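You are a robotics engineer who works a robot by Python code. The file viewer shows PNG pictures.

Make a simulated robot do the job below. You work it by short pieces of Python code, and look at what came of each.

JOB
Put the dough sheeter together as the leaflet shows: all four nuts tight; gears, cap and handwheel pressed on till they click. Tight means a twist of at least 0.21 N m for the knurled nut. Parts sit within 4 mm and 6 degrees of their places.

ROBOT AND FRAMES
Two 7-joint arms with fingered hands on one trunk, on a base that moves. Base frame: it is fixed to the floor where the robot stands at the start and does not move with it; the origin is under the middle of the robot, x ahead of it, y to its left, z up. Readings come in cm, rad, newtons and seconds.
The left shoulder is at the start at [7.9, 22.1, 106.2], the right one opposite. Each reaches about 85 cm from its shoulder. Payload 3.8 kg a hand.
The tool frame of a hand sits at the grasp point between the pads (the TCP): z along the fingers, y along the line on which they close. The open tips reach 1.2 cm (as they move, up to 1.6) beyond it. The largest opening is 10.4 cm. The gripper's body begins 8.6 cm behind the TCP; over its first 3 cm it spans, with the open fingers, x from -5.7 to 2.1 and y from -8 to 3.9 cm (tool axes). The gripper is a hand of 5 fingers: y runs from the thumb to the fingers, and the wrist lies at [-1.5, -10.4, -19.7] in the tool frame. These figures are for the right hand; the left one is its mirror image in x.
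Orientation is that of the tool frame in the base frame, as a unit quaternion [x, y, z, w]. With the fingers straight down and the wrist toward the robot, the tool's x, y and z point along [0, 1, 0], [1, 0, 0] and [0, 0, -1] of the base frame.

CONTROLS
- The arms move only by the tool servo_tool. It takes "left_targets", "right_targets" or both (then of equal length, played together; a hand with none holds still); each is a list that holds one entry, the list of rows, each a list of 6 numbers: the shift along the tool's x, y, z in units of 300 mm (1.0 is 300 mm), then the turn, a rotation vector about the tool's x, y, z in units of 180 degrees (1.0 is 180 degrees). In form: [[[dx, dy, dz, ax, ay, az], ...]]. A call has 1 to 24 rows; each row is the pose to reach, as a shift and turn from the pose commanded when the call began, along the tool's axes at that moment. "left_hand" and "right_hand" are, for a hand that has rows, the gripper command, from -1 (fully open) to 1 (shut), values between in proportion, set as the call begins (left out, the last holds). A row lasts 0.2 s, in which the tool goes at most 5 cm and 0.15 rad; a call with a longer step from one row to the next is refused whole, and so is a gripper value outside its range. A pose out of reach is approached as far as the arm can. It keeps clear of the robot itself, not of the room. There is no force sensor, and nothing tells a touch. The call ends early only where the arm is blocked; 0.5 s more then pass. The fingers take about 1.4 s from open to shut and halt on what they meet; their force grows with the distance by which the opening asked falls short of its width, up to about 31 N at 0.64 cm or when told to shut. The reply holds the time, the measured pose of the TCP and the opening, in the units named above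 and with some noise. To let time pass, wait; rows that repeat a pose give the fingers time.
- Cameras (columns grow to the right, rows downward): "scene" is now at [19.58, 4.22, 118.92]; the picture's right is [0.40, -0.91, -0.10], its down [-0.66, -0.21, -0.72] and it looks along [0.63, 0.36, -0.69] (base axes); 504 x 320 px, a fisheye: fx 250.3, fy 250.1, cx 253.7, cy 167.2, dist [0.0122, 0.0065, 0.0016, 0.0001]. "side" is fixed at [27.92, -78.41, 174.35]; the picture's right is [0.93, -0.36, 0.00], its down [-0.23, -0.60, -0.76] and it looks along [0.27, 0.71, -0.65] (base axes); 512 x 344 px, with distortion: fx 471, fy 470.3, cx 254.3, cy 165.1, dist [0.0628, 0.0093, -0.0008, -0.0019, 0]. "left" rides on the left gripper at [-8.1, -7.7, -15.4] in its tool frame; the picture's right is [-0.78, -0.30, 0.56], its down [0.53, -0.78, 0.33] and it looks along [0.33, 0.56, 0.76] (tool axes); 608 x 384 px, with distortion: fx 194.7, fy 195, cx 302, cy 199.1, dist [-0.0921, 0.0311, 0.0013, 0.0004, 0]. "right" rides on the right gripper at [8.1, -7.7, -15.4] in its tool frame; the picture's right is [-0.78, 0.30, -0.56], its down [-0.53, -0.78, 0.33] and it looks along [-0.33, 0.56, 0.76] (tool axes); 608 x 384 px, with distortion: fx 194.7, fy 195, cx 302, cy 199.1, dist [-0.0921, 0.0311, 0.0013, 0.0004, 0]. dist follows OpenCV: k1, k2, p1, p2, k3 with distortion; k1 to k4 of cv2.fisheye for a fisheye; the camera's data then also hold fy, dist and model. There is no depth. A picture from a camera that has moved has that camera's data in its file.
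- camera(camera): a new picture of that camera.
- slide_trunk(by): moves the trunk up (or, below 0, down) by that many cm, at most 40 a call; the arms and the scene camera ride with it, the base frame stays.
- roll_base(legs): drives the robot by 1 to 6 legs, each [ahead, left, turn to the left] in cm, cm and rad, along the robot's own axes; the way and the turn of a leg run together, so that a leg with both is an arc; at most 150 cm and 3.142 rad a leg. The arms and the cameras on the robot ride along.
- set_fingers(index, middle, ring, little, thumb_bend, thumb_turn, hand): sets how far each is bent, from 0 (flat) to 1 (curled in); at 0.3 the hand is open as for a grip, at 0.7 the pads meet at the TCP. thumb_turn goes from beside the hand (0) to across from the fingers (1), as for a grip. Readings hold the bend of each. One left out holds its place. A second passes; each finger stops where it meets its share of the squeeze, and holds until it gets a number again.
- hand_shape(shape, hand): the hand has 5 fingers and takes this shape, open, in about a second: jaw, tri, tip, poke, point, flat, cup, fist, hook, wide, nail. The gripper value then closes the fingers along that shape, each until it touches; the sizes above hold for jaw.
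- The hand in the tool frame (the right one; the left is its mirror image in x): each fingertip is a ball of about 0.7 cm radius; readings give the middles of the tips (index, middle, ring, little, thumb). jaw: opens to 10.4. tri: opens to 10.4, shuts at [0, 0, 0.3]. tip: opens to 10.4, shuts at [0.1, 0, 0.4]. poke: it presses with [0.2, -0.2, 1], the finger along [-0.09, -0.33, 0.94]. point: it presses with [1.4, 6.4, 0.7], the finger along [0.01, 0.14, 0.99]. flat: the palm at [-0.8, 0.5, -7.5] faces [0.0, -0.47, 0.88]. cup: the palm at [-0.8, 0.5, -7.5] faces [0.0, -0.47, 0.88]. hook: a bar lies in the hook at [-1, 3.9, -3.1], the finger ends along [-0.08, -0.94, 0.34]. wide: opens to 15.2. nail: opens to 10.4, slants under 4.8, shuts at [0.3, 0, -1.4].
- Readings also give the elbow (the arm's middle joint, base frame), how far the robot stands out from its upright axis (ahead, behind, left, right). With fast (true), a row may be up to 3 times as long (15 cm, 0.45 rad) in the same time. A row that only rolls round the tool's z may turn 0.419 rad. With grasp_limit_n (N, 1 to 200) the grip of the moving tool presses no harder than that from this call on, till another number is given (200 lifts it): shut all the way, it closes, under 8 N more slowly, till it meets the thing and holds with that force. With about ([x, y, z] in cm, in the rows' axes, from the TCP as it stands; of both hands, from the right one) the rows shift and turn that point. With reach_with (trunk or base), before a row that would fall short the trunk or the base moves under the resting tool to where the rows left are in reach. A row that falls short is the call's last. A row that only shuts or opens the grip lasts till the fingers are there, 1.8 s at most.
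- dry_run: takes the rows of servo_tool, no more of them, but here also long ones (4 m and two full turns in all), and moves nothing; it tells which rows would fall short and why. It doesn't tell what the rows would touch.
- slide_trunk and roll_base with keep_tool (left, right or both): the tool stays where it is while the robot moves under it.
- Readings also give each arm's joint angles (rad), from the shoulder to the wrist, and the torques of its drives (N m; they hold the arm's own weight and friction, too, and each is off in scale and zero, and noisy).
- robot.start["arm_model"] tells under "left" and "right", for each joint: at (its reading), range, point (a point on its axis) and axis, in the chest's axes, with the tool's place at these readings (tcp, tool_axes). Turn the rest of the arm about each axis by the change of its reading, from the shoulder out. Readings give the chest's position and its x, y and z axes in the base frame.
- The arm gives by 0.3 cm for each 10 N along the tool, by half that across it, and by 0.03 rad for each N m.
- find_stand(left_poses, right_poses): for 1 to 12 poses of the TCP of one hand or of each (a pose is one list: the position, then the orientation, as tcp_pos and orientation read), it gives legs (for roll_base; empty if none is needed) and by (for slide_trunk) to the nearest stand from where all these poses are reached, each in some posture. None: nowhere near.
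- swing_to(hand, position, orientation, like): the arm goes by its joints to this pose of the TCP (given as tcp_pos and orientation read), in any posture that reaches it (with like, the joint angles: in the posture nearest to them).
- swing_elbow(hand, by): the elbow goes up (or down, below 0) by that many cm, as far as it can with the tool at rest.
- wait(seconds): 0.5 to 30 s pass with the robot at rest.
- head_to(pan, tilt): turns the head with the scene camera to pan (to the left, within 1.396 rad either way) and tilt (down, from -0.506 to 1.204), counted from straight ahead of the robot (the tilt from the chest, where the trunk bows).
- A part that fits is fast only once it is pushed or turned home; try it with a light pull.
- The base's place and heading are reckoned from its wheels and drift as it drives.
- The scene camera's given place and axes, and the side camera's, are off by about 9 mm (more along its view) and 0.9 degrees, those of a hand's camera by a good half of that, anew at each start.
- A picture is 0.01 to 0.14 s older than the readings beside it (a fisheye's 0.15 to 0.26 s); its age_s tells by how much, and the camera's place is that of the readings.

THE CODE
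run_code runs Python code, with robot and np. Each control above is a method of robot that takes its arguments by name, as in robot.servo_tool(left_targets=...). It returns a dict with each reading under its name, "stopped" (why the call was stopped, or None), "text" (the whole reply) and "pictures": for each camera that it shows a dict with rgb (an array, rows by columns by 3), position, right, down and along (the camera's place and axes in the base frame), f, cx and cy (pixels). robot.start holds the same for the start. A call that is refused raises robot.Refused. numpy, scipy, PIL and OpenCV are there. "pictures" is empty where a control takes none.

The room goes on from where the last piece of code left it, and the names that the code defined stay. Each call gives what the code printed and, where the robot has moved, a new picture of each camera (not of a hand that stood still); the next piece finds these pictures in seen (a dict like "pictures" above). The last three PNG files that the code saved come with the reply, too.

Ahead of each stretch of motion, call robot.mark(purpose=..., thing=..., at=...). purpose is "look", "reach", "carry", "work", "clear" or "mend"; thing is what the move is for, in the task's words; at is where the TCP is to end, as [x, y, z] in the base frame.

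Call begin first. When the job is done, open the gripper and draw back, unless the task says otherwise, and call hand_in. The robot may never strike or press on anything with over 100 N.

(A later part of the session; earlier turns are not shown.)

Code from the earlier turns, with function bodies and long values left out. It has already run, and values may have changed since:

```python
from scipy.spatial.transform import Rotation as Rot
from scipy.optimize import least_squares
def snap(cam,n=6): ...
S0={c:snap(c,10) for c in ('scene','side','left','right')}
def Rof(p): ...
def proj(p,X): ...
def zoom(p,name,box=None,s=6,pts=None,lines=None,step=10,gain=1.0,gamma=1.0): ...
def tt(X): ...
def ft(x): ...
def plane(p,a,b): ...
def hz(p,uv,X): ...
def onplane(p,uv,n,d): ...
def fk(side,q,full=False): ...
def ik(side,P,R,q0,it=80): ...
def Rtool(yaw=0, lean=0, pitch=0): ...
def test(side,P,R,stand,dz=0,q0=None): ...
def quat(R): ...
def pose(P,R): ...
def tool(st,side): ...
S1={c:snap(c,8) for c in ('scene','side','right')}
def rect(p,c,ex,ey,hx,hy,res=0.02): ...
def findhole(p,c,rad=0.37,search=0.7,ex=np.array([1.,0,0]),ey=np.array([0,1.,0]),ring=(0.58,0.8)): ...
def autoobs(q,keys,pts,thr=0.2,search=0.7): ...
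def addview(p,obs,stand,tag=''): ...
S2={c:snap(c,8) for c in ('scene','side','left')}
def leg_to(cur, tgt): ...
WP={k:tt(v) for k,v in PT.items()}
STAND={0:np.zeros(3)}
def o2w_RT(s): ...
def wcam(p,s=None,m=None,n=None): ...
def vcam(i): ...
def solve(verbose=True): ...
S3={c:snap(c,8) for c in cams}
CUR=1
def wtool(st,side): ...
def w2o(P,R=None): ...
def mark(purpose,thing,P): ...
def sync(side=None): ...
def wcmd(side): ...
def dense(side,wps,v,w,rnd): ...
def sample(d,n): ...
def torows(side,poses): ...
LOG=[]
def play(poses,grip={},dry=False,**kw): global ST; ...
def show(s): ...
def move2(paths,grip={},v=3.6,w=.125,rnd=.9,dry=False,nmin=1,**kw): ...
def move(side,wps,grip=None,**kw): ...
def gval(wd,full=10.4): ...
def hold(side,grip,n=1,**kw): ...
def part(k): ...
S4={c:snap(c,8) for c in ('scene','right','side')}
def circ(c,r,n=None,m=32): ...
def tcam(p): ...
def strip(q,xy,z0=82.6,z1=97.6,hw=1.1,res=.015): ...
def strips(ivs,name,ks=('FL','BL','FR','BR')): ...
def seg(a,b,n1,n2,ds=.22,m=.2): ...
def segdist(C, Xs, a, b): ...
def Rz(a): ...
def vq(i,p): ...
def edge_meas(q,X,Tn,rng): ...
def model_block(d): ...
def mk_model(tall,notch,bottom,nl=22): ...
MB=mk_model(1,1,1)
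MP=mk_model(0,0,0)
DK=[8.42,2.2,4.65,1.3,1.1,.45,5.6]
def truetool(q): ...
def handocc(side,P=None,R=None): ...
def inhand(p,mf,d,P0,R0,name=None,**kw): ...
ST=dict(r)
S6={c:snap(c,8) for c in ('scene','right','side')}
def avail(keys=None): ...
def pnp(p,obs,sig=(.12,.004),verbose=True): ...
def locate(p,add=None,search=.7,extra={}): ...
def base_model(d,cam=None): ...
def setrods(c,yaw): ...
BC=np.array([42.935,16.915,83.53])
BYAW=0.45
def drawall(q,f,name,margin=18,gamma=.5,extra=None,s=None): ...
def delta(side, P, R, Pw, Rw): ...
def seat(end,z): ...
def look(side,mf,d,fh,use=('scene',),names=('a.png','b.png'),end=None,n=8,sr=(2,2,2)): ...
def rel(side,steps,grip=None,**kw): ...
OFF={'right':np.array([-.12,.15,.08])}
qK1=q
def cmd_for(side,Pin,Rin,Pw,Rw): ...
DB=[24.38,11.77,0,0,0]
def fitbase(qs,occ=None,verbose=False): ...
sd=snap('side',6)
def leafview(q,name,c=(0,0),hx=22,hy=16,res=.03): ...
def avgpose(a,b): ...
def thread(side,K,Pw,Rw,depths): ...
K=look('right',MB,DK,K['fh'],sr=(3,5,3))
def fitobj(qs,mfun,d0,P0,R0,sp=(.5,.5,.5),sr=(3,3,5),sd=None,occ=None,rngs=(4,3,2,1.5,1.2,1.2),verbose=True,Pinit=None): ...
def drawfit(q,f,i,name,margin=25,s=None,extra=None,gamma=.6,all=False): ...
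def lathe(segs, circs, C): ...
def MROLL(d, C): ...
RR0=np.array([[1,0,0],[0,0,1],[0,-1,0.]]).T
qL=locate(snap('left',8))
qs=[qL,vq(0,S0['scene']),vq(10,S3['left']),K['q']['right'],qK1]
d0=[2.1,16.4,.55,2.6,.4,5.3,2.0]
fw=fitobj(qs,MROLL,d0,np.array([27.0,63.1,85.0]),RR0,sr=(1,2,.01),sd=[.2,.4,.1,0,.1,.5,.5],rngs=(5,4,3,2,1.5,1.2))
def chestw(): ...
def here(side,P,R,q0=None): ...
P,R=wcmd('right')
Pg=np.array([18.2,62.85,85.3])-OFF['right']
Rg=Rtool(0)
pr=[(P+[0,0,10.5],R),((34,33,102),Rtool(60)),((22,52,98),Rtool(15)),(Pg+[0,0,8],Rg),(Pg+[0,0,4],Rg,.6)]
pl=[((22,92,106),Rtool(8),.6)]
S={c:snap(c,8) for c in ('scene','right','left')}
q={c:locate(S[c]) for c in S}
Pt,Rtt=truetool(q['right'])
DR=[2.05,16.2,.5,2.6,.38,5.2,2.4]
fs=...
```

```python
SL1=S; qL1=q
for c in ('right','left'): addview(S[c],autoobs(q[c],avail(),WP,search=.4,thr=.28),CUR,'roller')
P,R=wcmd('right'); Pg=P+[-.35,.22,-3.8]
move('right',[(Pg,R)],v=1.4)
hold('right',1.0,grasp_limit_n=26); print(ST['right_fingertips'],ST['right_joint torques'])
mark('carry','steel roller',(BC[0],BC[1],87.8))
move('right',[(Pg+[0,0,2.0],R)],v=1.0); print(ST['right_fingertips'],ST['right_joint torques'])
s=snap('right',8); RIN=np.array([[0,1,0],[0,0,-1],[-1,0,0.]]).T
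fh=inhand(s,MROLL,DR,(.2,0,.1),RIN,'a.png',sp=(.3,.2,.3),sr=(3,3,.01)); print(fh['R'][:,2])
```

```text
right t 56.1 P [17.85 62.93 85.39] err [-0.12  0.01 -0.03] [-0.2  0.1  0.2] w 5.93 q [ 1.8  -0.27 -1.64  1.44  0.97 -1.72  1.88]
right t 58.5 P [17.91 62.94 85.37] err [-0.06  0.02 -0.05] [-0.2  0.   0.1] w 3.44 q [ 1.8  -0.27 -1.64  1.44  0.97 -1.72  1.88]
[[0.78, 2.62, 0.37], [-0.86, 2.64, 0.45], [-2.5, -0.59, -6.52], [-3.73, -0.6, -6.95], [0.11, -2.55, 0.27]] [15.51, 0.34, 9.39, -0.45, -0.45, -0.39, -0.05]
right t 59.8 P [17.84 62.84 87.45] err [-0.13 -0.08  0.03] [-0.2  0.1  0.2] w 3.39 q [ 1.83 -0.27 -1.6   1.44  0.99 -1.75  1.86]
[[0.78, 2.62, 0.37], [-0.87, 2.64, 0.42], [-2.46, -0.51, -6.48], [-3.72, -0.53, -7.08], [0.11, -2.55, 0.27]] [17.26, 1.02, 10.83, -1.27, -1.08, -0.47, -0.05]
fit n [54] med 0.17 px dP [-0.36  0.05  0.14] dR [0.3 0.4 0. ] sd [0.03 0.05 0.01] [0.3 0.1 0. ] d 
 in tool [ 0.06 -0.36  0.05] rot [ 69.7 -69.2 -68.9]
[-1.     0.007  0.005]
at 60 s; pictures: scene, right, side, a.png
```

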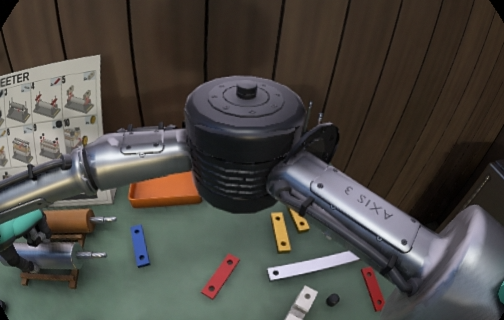

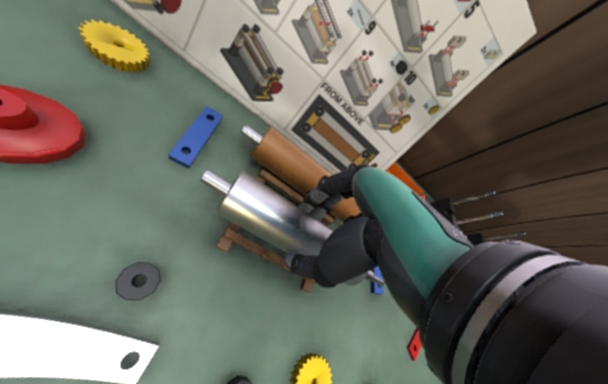

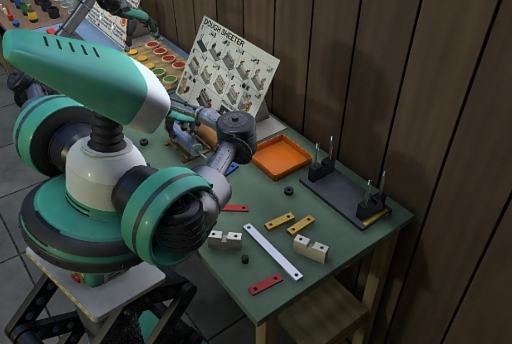

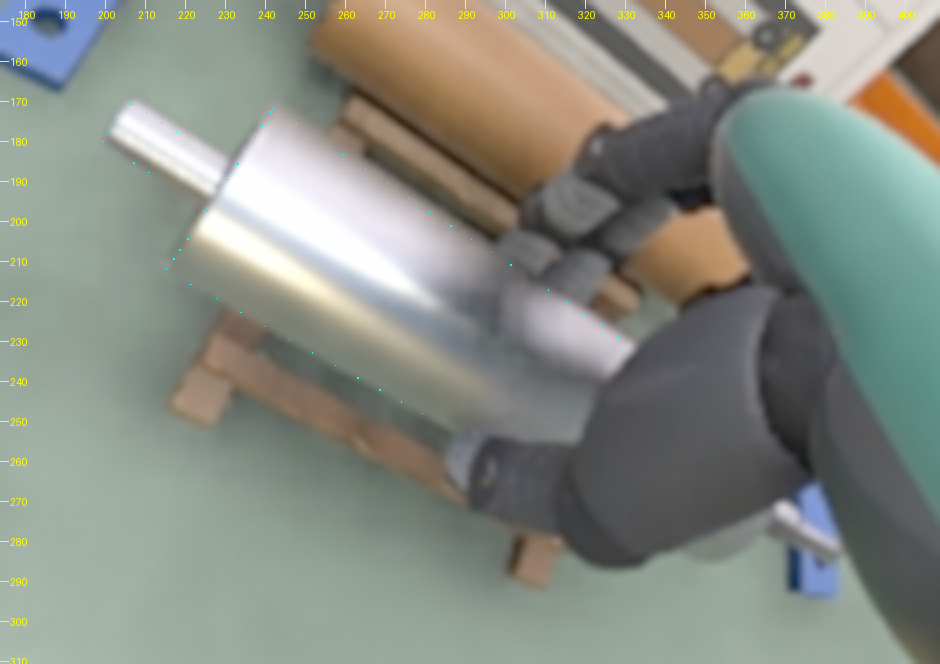

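```python
fh=inhand(s,MROLL,[2.1,16.2,.5,2.6,.38,5.2,2.4],(.1,0.02,.1),RIN,None,sp=(.08,.15,.3),sr=(3,3,.01),sd=[.1,0,0,0,0,0,0]); print(fh['R'][:,2])
DR=list(fh['d'])
Rw=Rz(BYAW)@RR0; Pw=np.array([BC[0]+.03,BC[1],91.0])
ax=fh['R'][:,2]; Rin=Rot.from_rotvec(np.cross([-1,0,0],ax)).as_matrix()@RIN
Rw=Rtool(BYAW)@RIN
T=cmd_for('right',fh['P'],Rin,Pw,Rw); print(T)
P,R=wcmd('right')
move('right',[(P+[0,-1,6],R),((23,45,99),R),((34,22,100.5),T[1]),(T[0]+[0,0,9.5],T[1]),(T[0]+[0,0,4],T[1],.7),(T[0],T[1],.5)],v=3.2)
S={c:snap(c,8) for c in ('scene','right','side')}; q={c:locate(S[c]) for c in S}
Pt,Rtt=truetool(q['right']); print(Pt,Pt-wcmd('right')[0],ST['right_fingertips'])
fh=inhand(S['right'],MROLL,DR,fh['P'],fh['R'],None,sp=(.08,.15,.2),sr=(3,3,.01),rngs=(2,1.5,1.2,1))
Pr=Pt+Rtt@fh['P']; Rr=Rtt@fh['R']; print('roller',Pr,Rr[:,2],'ends',[(Pr+Rr[:,2]*z)-np.r_[seat(e,87.6)] for z,e in ((-9.52,'L'),(9.52,'R'))])
def blocks(q,z,d):
    return [[u-.1,u+.1] for e in 'LR' for u in proj(q,seat(e,z)+MB(d)[:,:3]@Rz(BYAW).T)]
def showobj(q,mf,d,P,R,name,extra=None,margin=25,gamma=.6):
    E=mf(d,R.T@(q['position']-P)) if getattr(mf,'vd',0) else mf(d); X=P+E[:,:3]@R.T
    return drawfit(q,dict(X=X,k=[[]]),0,name,extra=extra,margin=margin,gamma=gamma)
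for c,nm in (('right','a.png'),('scene','b.png'),('side','c.png')): showobj(q[c],MROLL,DR,Pr,Rr,nm,extra=blocks(q[c],88.18,DK))
```

```text
fit n [52] med 0.14 px dP [-0.18 -0.32  0.  ] dR [ 1.3  1.  -0. ] sd [0.05 0.1  0.02] [0.5 0.3 0. ] d [ 2.1  16.2   0.5   2.6   0.38  5.2   2.4 ]
 in tool [ 0.1  -0.16  0.42] rot [ 70.7 -69.5 -67.9]
[-1.     0.018  0.023]
(array([43.243, 16.676, 91.338]), array([[ 0.01 ,  1.   , -0.   ],
       [ 1.   , -0.01 , -0.023],
       [-0.023,  0.   , -1.   ]]))
right t 66.1 P [43.02 16.69 91.17] err [-0.22  0.01 -0.17] [-0.3  0.2 -0. ] w 3.39 q [ 1.98  1.15 -1.67  1.86  1.11 -1.25  0.99]
 pnp scene 13 med 0.04 max 0.3 [ 0.02 -0.03 -0.03] [ 0.5 -0.3 -0.4]
 pnp right 1 med 0.01 max 0.0 [-0.01  0.06  0.01] [ 1.5  0.3 -0.2]
 pnp side 8 med 0.08 max 0.2 [0. 0. 0.] [ 0. -0. -0.]
[43.147 16.708 91.336] [-0.096  0.032 -0.003] [[0.78, 2.62, 0.37], [-0.87, 2.64, 0.42], [-2.54, -0.46, -6.5], [-3.72, -0.53, -7.08], [-0.13, -2.68, 0.31]]
fit n [52] med 0.25 px dP [-0.08  0.13  0.01] dR [0.1 0.5 0. ] sd [0.04 0.07 0.02] [0.5 0.3 0. ] d 
 in tool [ 0.08 -0.24  0.29] rot [ 71.  -69.2 -67.5]
roller [42.906 16.783 91.043] [ 0.016 -1.     0.005] ends [array([-0.11 , -0.133,  3.396]), array([ 0.052, -0.13 ,  3.491])]
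at 66 s; pictures: scene, right, side, a.png, b.png, c.png
```

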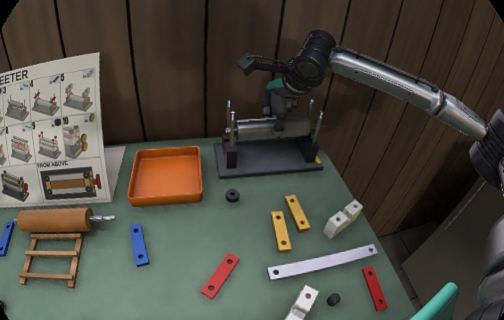

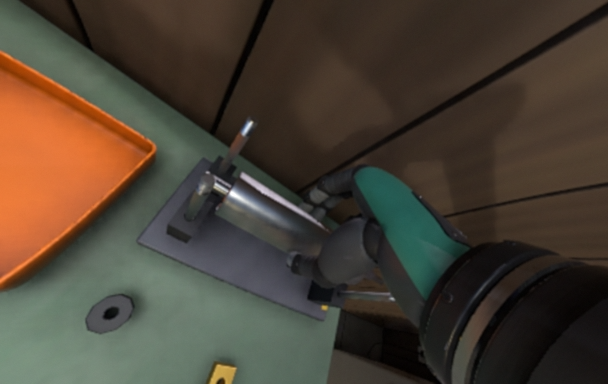

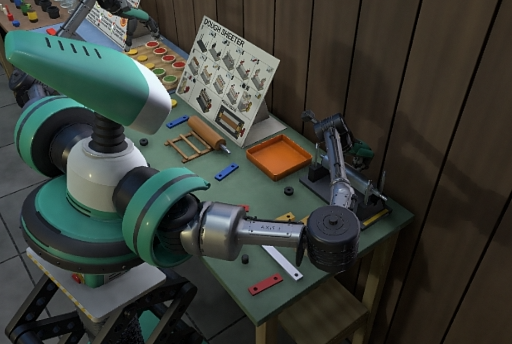

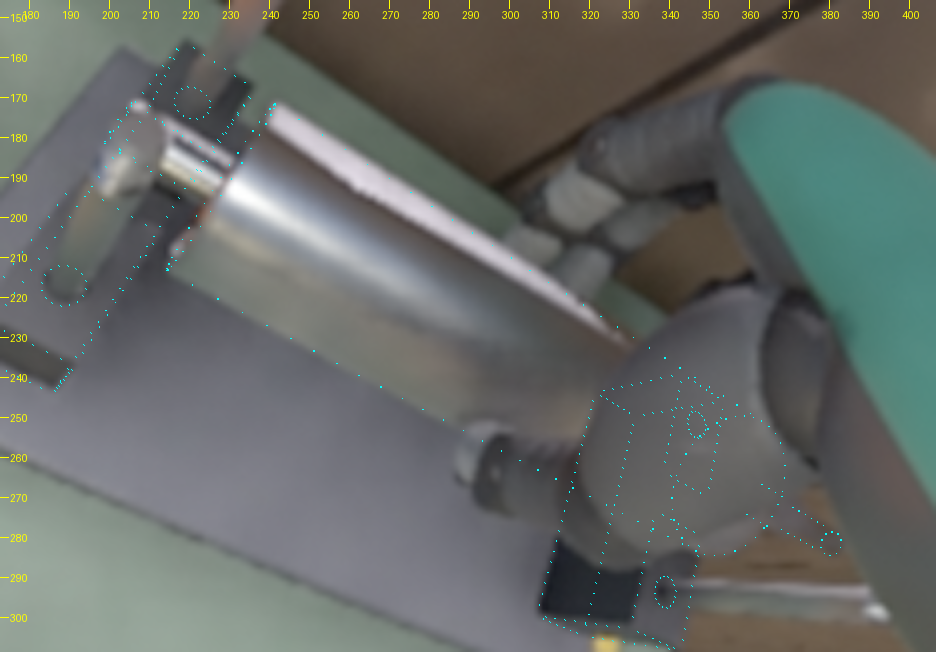

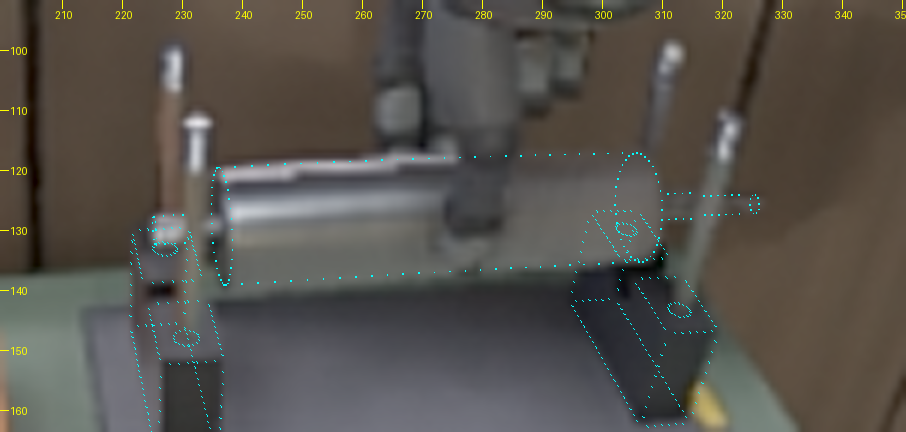

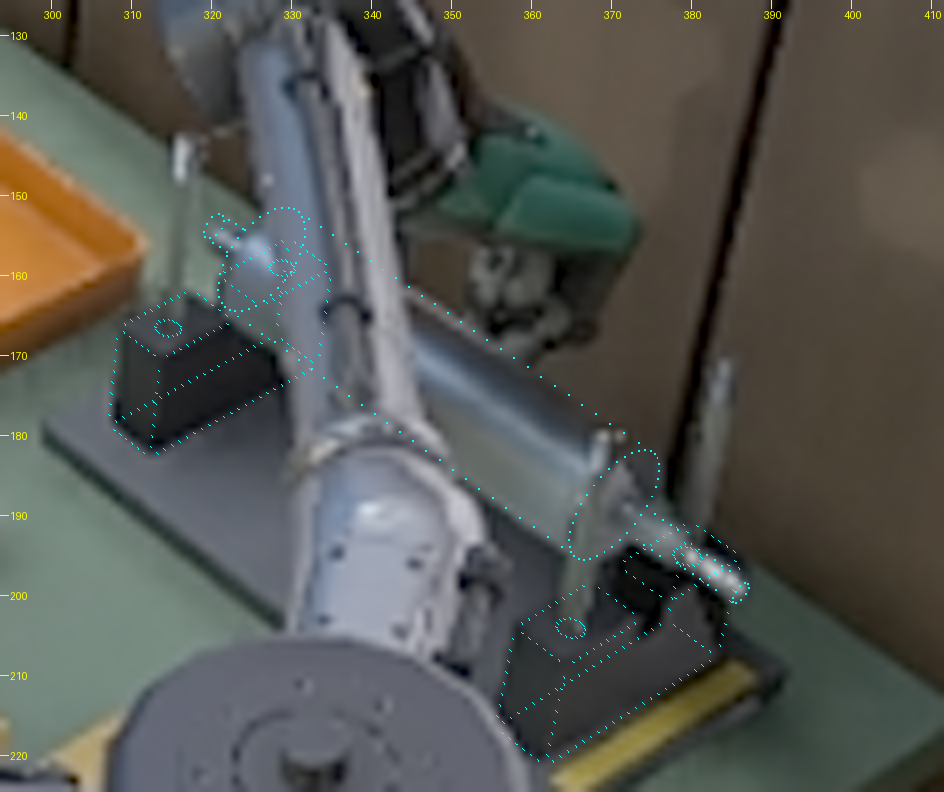

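```python
P,R=wcmd('right'); R2=Rz(-.4)@R; P2=P+[.05,.08,0]
play({'right':[(P2+[0,0,-d],R2) for d in (.2,.7,1.3,1.9,2.4,2.8,3.1,3.35)]}); print(ST['right_joint torques'])
S={c:snap(c,8) for c in ('scene','right','side')}; q={c:locate(S[c]) for c in S}
Pt,Rtt=truetool(q['right'])
fh=inhand(S['right'],MROLL,DR,fh['P'],fh['R'],None,sp=(.08,.15,.2),sr=(3,3,.01),rngs=(2,1.5,1.2,1))
Pr=Pt+Rtt@fh['P']; Rr=Rtt@fh['R']; print('roller',Pr,Rr[:,2],'ends',[(Pr+Rr[:,2]*z)-np.r_[seat(e,87.6)] for z,e in ((-9.52,'L'),(9.52,'R'))])
zoom(S['right'],'a.png',(170,130,290,250),9,gamma=.6); zoom(S['scene'],'b.png',(210,95,340,185),10,gamma=.55); zoom(S['side'],'c.png',(295,135,405,235),10,gamma=.55)
```

```text
right t 68.0 P [43.13 16.73 88.12] err [-0.16 -0.02  0.13] [-0.3  0.2  0.3] w 3.34 q [ 1.92  1.15 -1.69  1.87  1.06 -1.2   1.03]
[16.85, -0.06, 12.3, -1.24, -1.12, 0.79, 0.0]
 pnp scene 13 med 0.07 max 0.3 [-0.01 -0.03  0.02] [ 0.5  0.  -0.6]
 pnp right 1 med 0.00 max 0.0 [ 0.05 -0.03 -0.01] [-0.6 -1.1  0. ]
 pnp side 8 med 0.08 max 0.2 [0. 0. 0.] [ 0. -0. -0.]
fit n [48] med 0.13 px dP [-0.04  0.11  0.03] dR [ 0.9 -0.   0. ] sd [0.04 0.06 0.02] [0.5 0.3 0. ] d 
 in tool [ 0.05 -0.28  0.18] rot [ 71.6 -69.8 -67.1]
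roller [42.854 16.796 88.093] [ 0.015 -1.    -0.011] ends [array([-0.151, -0.121,  0.599]), array([-0.011, -0.118,  0.387])]
at 68 s; pictures: scene, right, side, a.png, b.png, c.png
```

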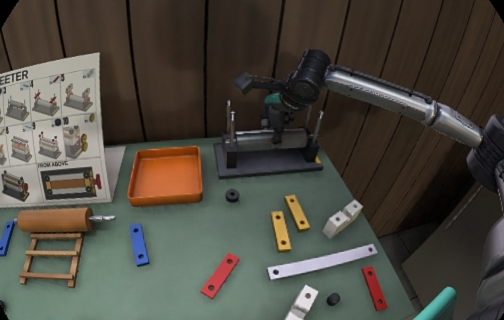

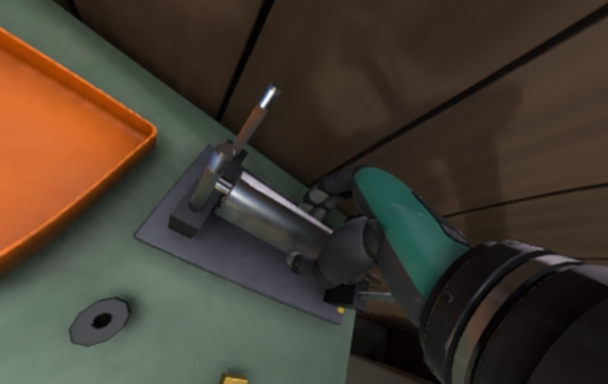

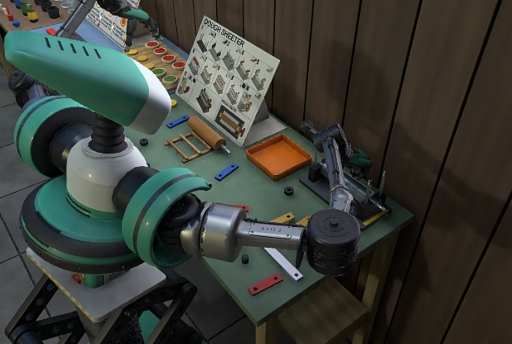

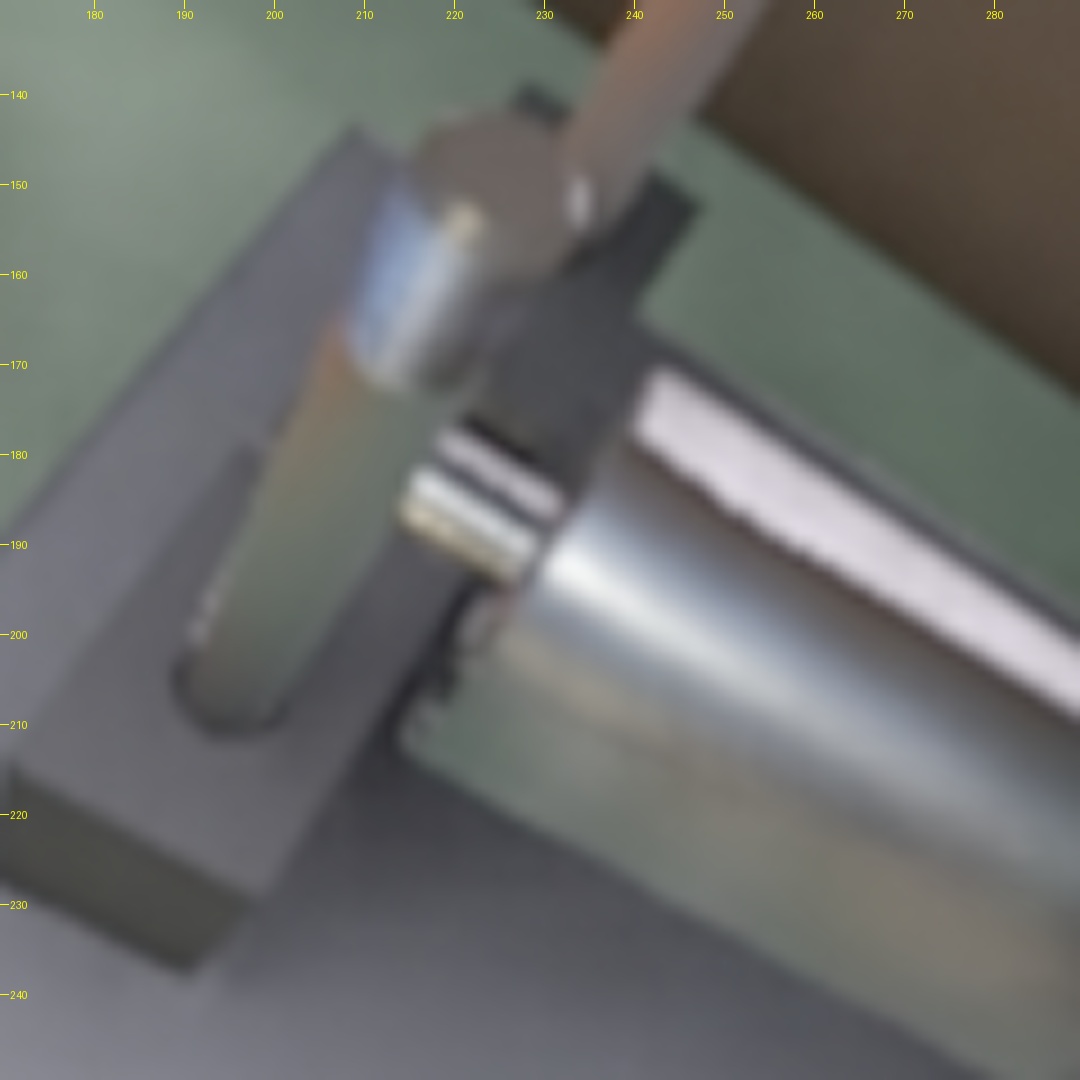

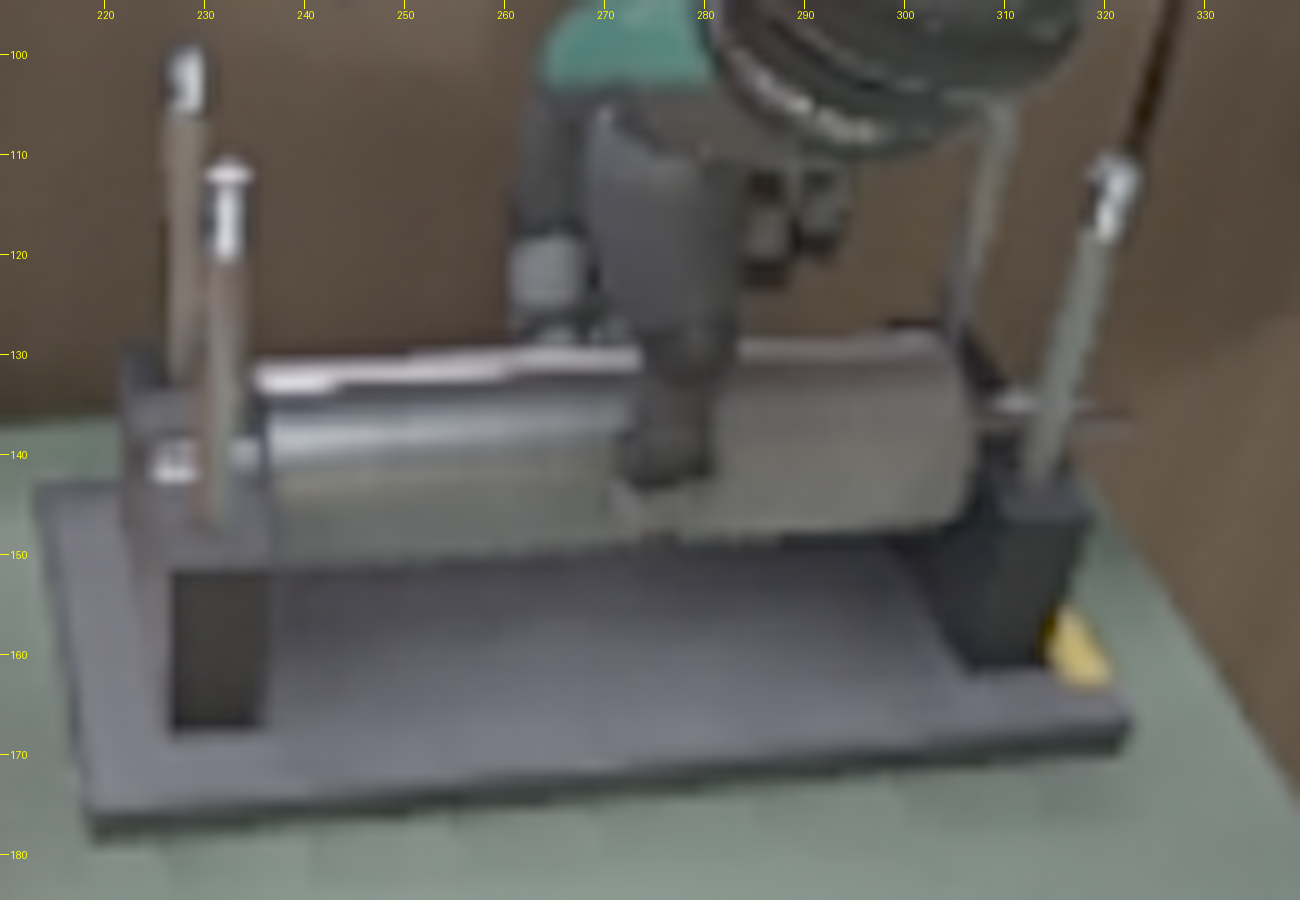

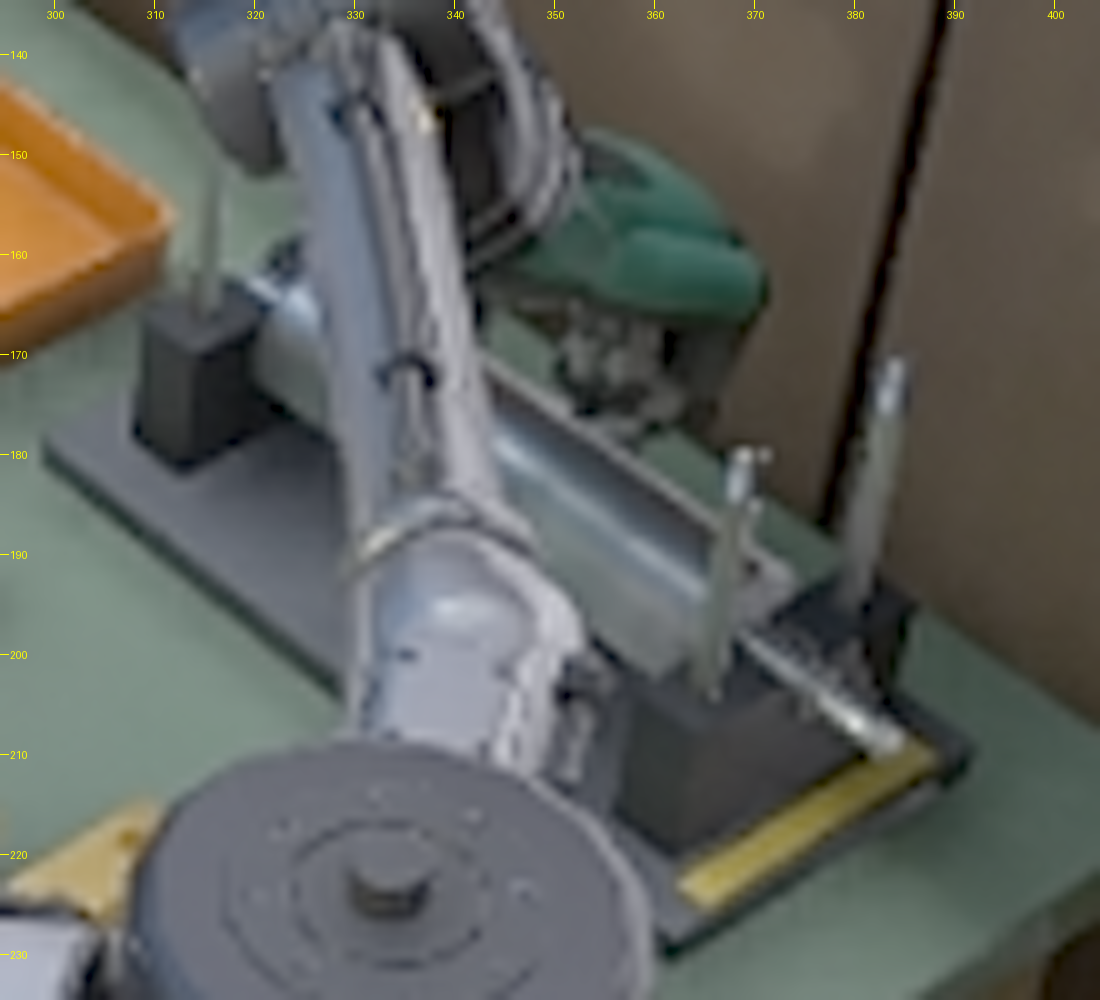

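```python
cK,aK=part('K2'); RK=Rz(aK); qq=vq(11,S4['right']); n=RK[:,1]*np.sign((qq['position']-cK)@RK[:,1])
pts=onplane(qq,[((x+.5)/6-.5+200,(y+.5)/6-.5+100) for x,y in ((372,794),(357,820),(425,853),(455,833),(128,757),(200,706))],n,(cK+1.1*n)@n); print((pts-cK)@RK)
cW,aW=part('W1'); RW=Rz(aW); qq=vq(4,S1['right']); n=RW[:,1]*np.sign((qq['position']-cW)@RW[:,1])
pts=onplane(qq,[((x+.5)/5-.5+50,(y+.5)/5-.5) for x,y in ((481,812),(486,831),(535,830),(533,809),(362,873),(646,852))],n,(cW+1.1*n)@n); print((pts-cW)@RW)
STATIC=[('base',),('blk','L',88.18,DK),('blk','R',88.18,DK)]
def asm_model(d):
    E=[base_model(DB)]
    for s in STATIC[1:]:
        e=(MB if s[3][2]>2 else MP)(s[3]).copy(); e[:,:3]+=[0,9.52*(1 if s[1]=='L' else -1),s[2]-BC[2]]; E.append(e)
    return np.vstack(E)
def refine(q,occ=None,sp=.15,sr=.3,verbose=True,rngs=(2.5,2,1.5,1.2,1)):
    f=fitobj([q],asm_model,[0],BC,Rz(BYAW),sp=(sp,)*3,sr=(sr,)*3,occ=occ,rngs=rngs,verbose=verbose)
    D=Rz(BYAW)@f['R'].T; q2=dict(q); q2['position']=BC+D@(q['position']-f['P']); q2['right'],q2['down'],q2['along']=(D@Rof(q)).T; return q2
occ=handocc('right',Pt,Rtt)+[(Pr+Rr[:,2]*6.5,Pr-Rr[:,2]*6.5,2.3)]
qr=refine(q['right'],occ); Pt2,Rt2=truetool(qr); print(Pt2-Pt)
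f=fitobj([qr,q['scene']],MROLL,DR,Pt2+Rt2@fh['P'],Rt2@fh['R'],sp=(.2,.2,.2),sr=(2,2,.01),occ=handocc('right',Pt2,Rt2),rngs=(2,1.5,1.2,1))
print(f['P'],[(f['P']+f['R'][:,2]*z)-np.r_[seat(e,87.6)] for z,e in ((-9.52,'L'),(9.52,'R'))])
drawfit(qr,f,0,'a.png',all=True,extra=blocks(qr,88.18,DK)); drawfit(q['scene'],f,1,'b.png',all=True,extra=blocks(q['scene'],88.18,DK),margin=10)
showobj(q['side'],MROLL,DR,f['P'],f['R'],'c.png',extra=blocks(q['side'],88.18,DK),margin=10)
print([l[1]['right_joint torques'] for l in LOG[-3:]])
```

```text
[[-0.974 -1.1    0.275]
 [-0.607 -1.1   -1.149]
 [ 0.692 -1.1   -0.907]
 [ 0.486 -1.1    0.619]
 [-4.19  -1.1   -4.358]
 [-3.999 -1.1   -0.184]]
[[-0.752 -1.1   -0.193]
 [-0.693 -1.1   -1.494]
 [ 0.67  -1.1   -1.657]
 [ 0.647 -1.1   -0.192]
 [-4.167 -1.1   -3.845]
 [ 4.175 -1.1   -4.029]]
fit n [207] med 0.22 px dP [0.05 0.03 0.15] dR [0.4 0.5 0.1] sd [0.01 0.01 0.03] [0.1 0.1 0. ] d 
[-0.083  0.004 -0.153]
fit n [50, 107] med 0.25 px dP [ 0.03 -0.05 -0.01] dR [ 0.2  0.2 -0. ] sd [0.03 0.03 0.01] [0.2 0.2 0. ] d 
[42.806 16.813 87.887] [array([-0.219, -0.104,  0.366]), array([-0.039, -0.101,  0.208])]
[[16.57, -0.79, 10.66, -3.54, -1.28, 0.07, 0.04], [17.5, -0.54, 12.5, -1.23, -1.01, 0.78, 0.05], [16.85, -0.06, 12.3, -1.24, -1.12, 0.79, 0.0]]
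at 68 s; pictures: a.png, b.png, c.png
```

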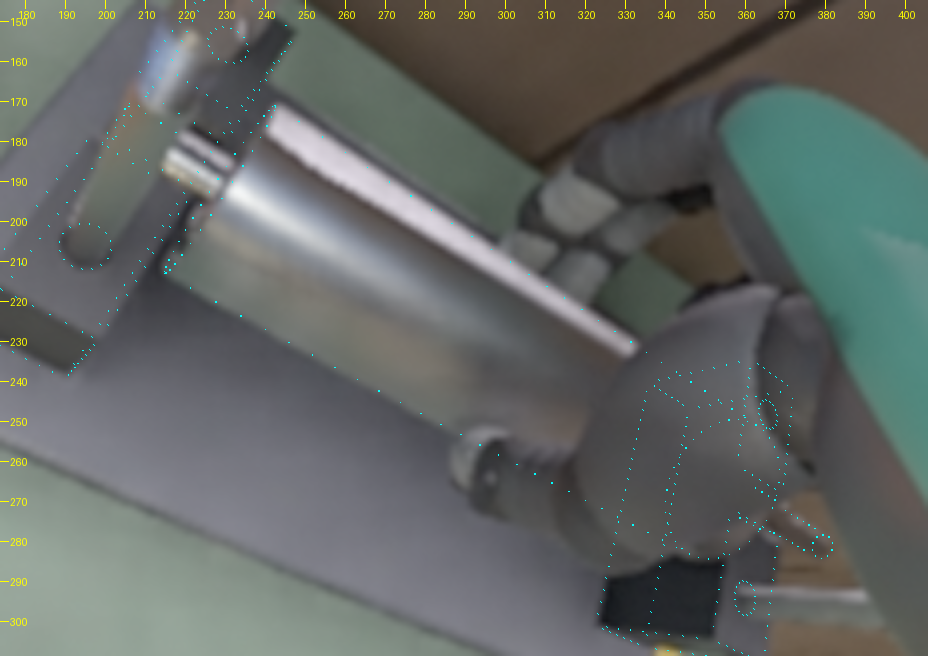

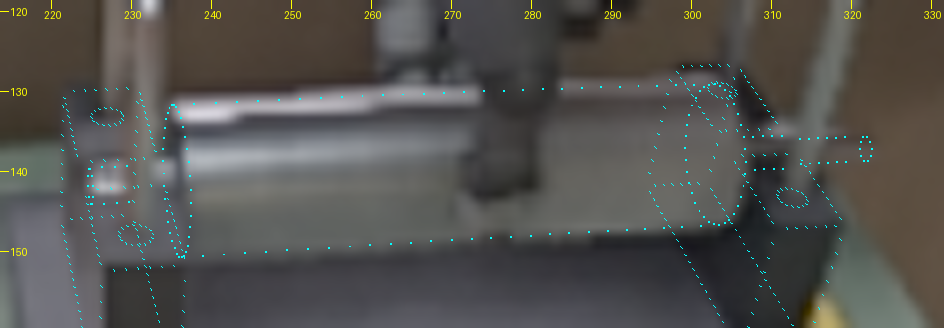

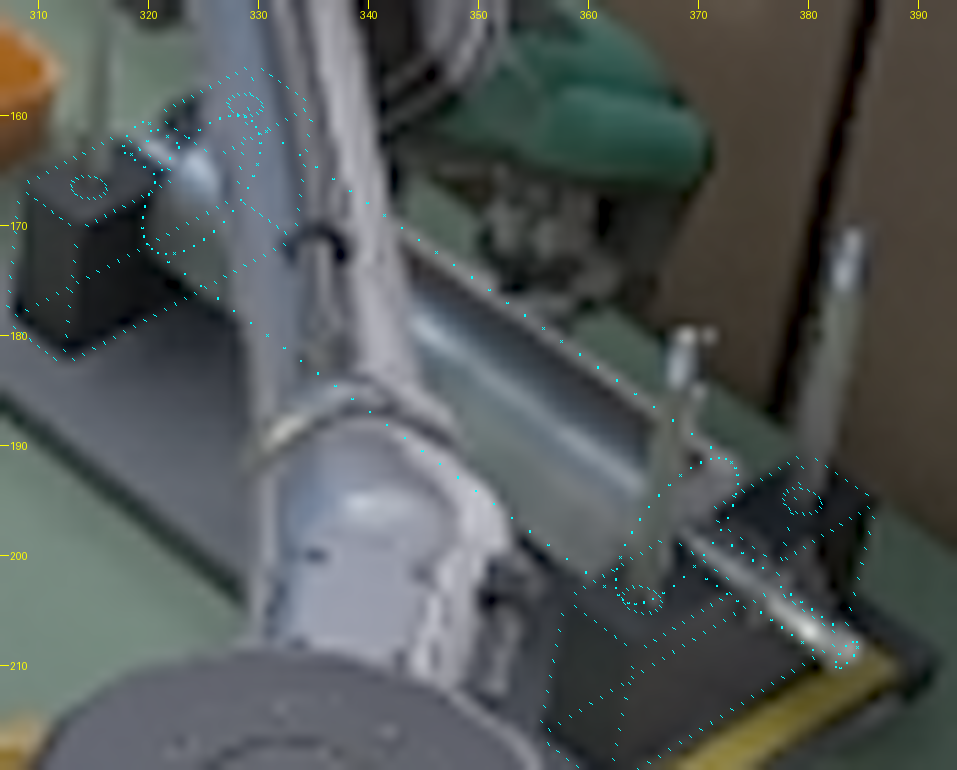

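```python
rel('right',[(.06,.03,-.25),(.1,.05,-.5),(.1,.05,-.6)]); print(ST['right_joint torques'])
P,R=wcmd('right'); mark('clear','steel roller',P+[0,0,12])
hold('right',gval(6.0))
cR,aR=part('R1'); print(cR,aR)
mark('reach','red shim',cR)
move('right',[(P+[0,0,11.5],R),(P+[-6,4,14],Rtool(15)),((29,30,99),Rtool(aR+90))])
S={c:snap(c,8) for c in ('scene','right','side')}; q={c:locate(S[c]) for c in S}
f=fitobj([q['right'],q['scene']],MROLL,DR,np.r_[BC[:2],87.35],Rz(BYAW)@RR0,sp=(.1,.3,.3),sr=(.5,.5,.01),rngs=(2,1.5,1.2,1),occ=handocc('right',*truetool(q['right']))); print(f['P'])
drawfit(q['scene'],f,1,'a.png',all=True,margin=25); zoom(S['side'],'b.png',(295,135,405,235),10,gamma=.55)
```

```text
right t 69.0 P [43.19 16.77 88.06] err [-0.2  -0.04  0.67] [-0.2 -0.1  0.3] w 3.36 q [ 1.91  1.15 -1.68  1.86  1.05 -1.19  1.03]
[12.02, -2.13, 8.32, -1.0, -0.35, 0.69, 0.06]
right t 70.5 P [43.23 16.89 87.4 ] err [-0.17  0.09  0.01] [-0.3 -0.   0.5] w 6.08 q [ 1.9   1.14 -1.69  1.86  1.04 -1.19  1.04]
[15.248 31.688 82.623] -40.039139055145206
right t 73.7 P [28.95 30.13 99.  ] err [-0.05  0.13  0.  ] [-0.3  0.  -0.1] w 6.08 q [ 2.02  1.13 -1.46  2.14  1.59 -1.18  0.39]
 pnp scene 13 med 0.04 max 0.2 [-0.03 -0.03  0.04] [ 0.4  0.2 -0.9]
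 pnp right 8 med 0.05 max 0.4 [-0.03  0.05 -0.18] [-0.2  2.4 -1.1]
 pnp side 8 med 0.11 max 1.0 [0. 0. 0.] [ 0. -0.  0.]
fit n [52, 96] med 0.31 px dP [-0.06  0.16  0.05] dR [ 0.4 -0.4 -0. ] sd [0.06 0.06 0.04] [0.3 0.3 0. ] d 
[42.879 16.868 87.514]
at 74 s; pictures: scene, right, side, a.png, b.png
```

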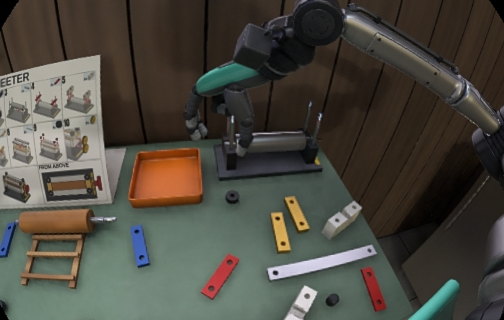

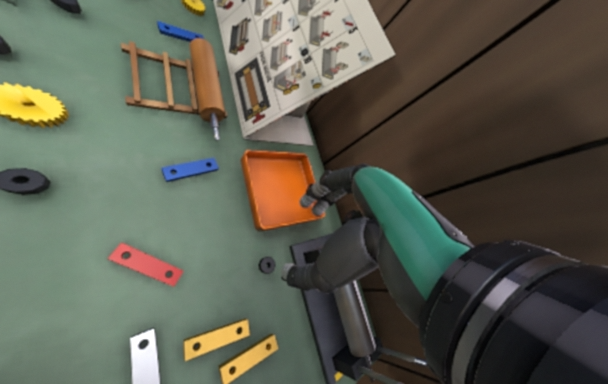

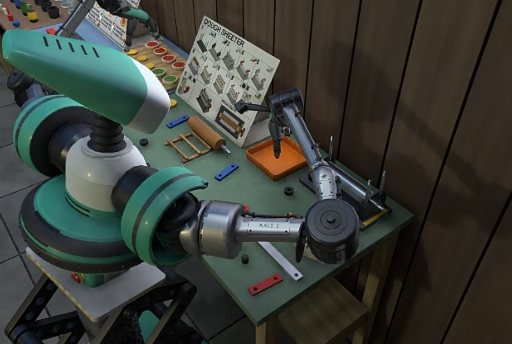

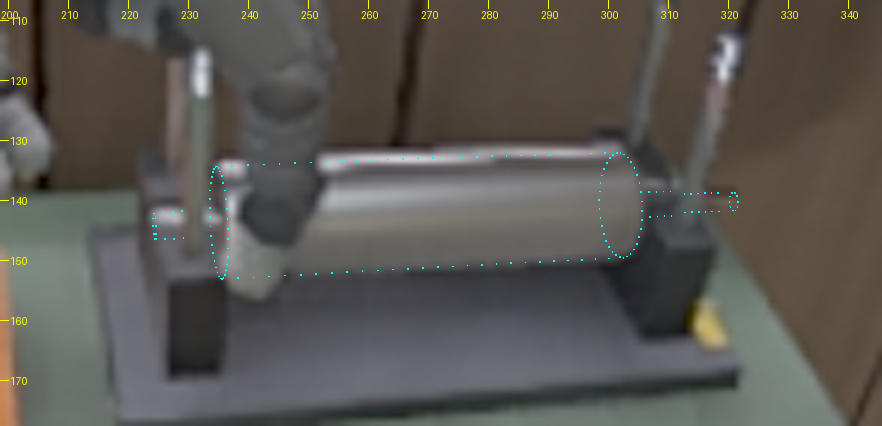

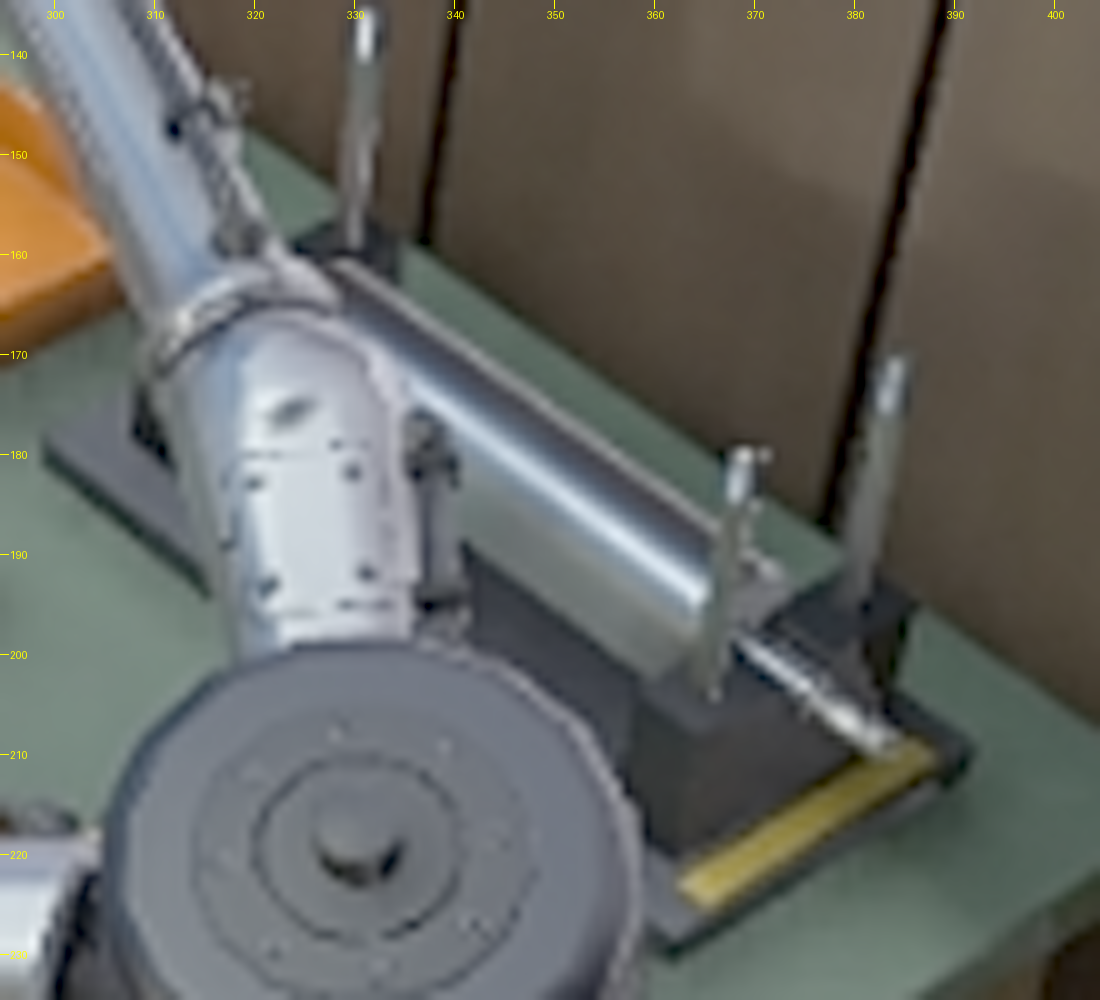

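```python
print('tip',onplane(q['side'],[(383.7,208.6)],[1,0,0],43.05),onplane(q['side'],[(383.7,208.6)],[0,1,0],3.6))
def wbase():
    x,y,h=ST['robot x, y, heading']; A,t=o2w_RT(STAND[CUR]); p=A@np.array([x,y,0])+t; return np.array([p[0],p[1],h+np.arctan2(A[1,0],A[0,0])])
def roll(u,v,hd,**kw):
    global ST,CUR
    b=wbase(); lg=leg_to(b,(u,v,np.radians(hd))); r=robot.roll_base(legs=[lg],**kw); ST={k:x for k,x in r.items() if k!='pictures'}
    s=STAND[CUR].copy(); CUR=max(STAND)+1; STAND[CUR]=s; sync(); b=wbase(); print('roll',np.round(lg,2),r['stopped'],'->',b[:2].round(1),np.degrees(b[2]).round(1))
def register(cs=('scene','right'),n=6,search=1.0):
    S={c:snap(c,n) for c in cs}; obs={c:autoobs(wcam(S[c]),avail(),WP,search=search,thr=.28) for c in cs}; s0=STAND[CUR].copy()
    def res(x):
        r=[(x[:3]-s0)/[1,1,.02]]
        for i,c in enumerate(cs):
            n_=x[3+6*i:9+6*i]; r.append(n_/([.1]*3+[.003]*3))
            if obs[c]: r.append(((proj(wcam(S[c],s=x[:3],n=n_),[WP[k] for k in obs[c]])-np.array(list(obs[c].values())))/.2).ravel())
        return np.concatenate(r)
    x=least_squares(res,np.r_[s0,np.zeros(6*len(cs))],loss='soft_l1').x; x=least_squares(res,x,loss='cauchy',f_scale=1.5).x
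    STAND[CUR]=x[:3]; print('stand shift',(x[:3]-s0).round(3),{c:len(o) for c,o in obs.items()})
    return S,{c:locate(S[c]) for c in cs}
b=wbase(); print(b,np.degrees(b[2])); STA=(b[0],b[1],np.degrees(b[2]))
roll(b[0]-11.5,b[1]-.5,np.degrees(b[2]))
r=robot.hand_shape(shape='nail',hand='right'); ST={k:x for k,x in r.items() if k!='pictures'}; print(ST['right_fingertips'],ST['right_bend'],ST['right_gripper_width'])
S,q=register(); show('right')
zoom(S['right'],'a.png',(240,130,440,330),5,gamma=.6); zoom(S['scene'],'b.png',(140,20,320,180),6,gamma=.55)
```

```text
tip [[43.05   3.506 87.946]] [[43.201  3.6   87.78 ]]
[-21.069  33.825   0.201] 11.523692929888428
roll [-11.37   1.81   0.  ] None -> [-32.3  33.6] 11.8
[[0.07, 5.71, 0.18], [-0.86, -0.45, -4.45], [-2.56, -0.65, -5.5], [-3.58, -0.83, -6.16], [-0.07, -5.98, 0.23]] [0.31, 0.92, 0.95, 0.96, 0.33, 0.97] 9.32
stand shift [-0.04  -0.13  -0.003] {'scene': 19, 'right': 15}
 pnp scene 19 med 0.07 max 0.2 [ 0.04 -0.01  0.02] [ 0.3 -0.   0.1]
 pnp right 15 med 0.12 max 0.8 [-0.04  0.01 -0.05] [-1.8 -1.8 -0.2]
right t 76.2 P [17.24 29.55 99.03] err [ 0.11  0.02 -0.08] [-0.   0.2 -0. ] w 9.32 q [ 2.02  1.13 -1.46  2.14  1.59 -1.18  0.39]
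at 76 s; pictures: scene, right, left, side, a.png, b.png
```

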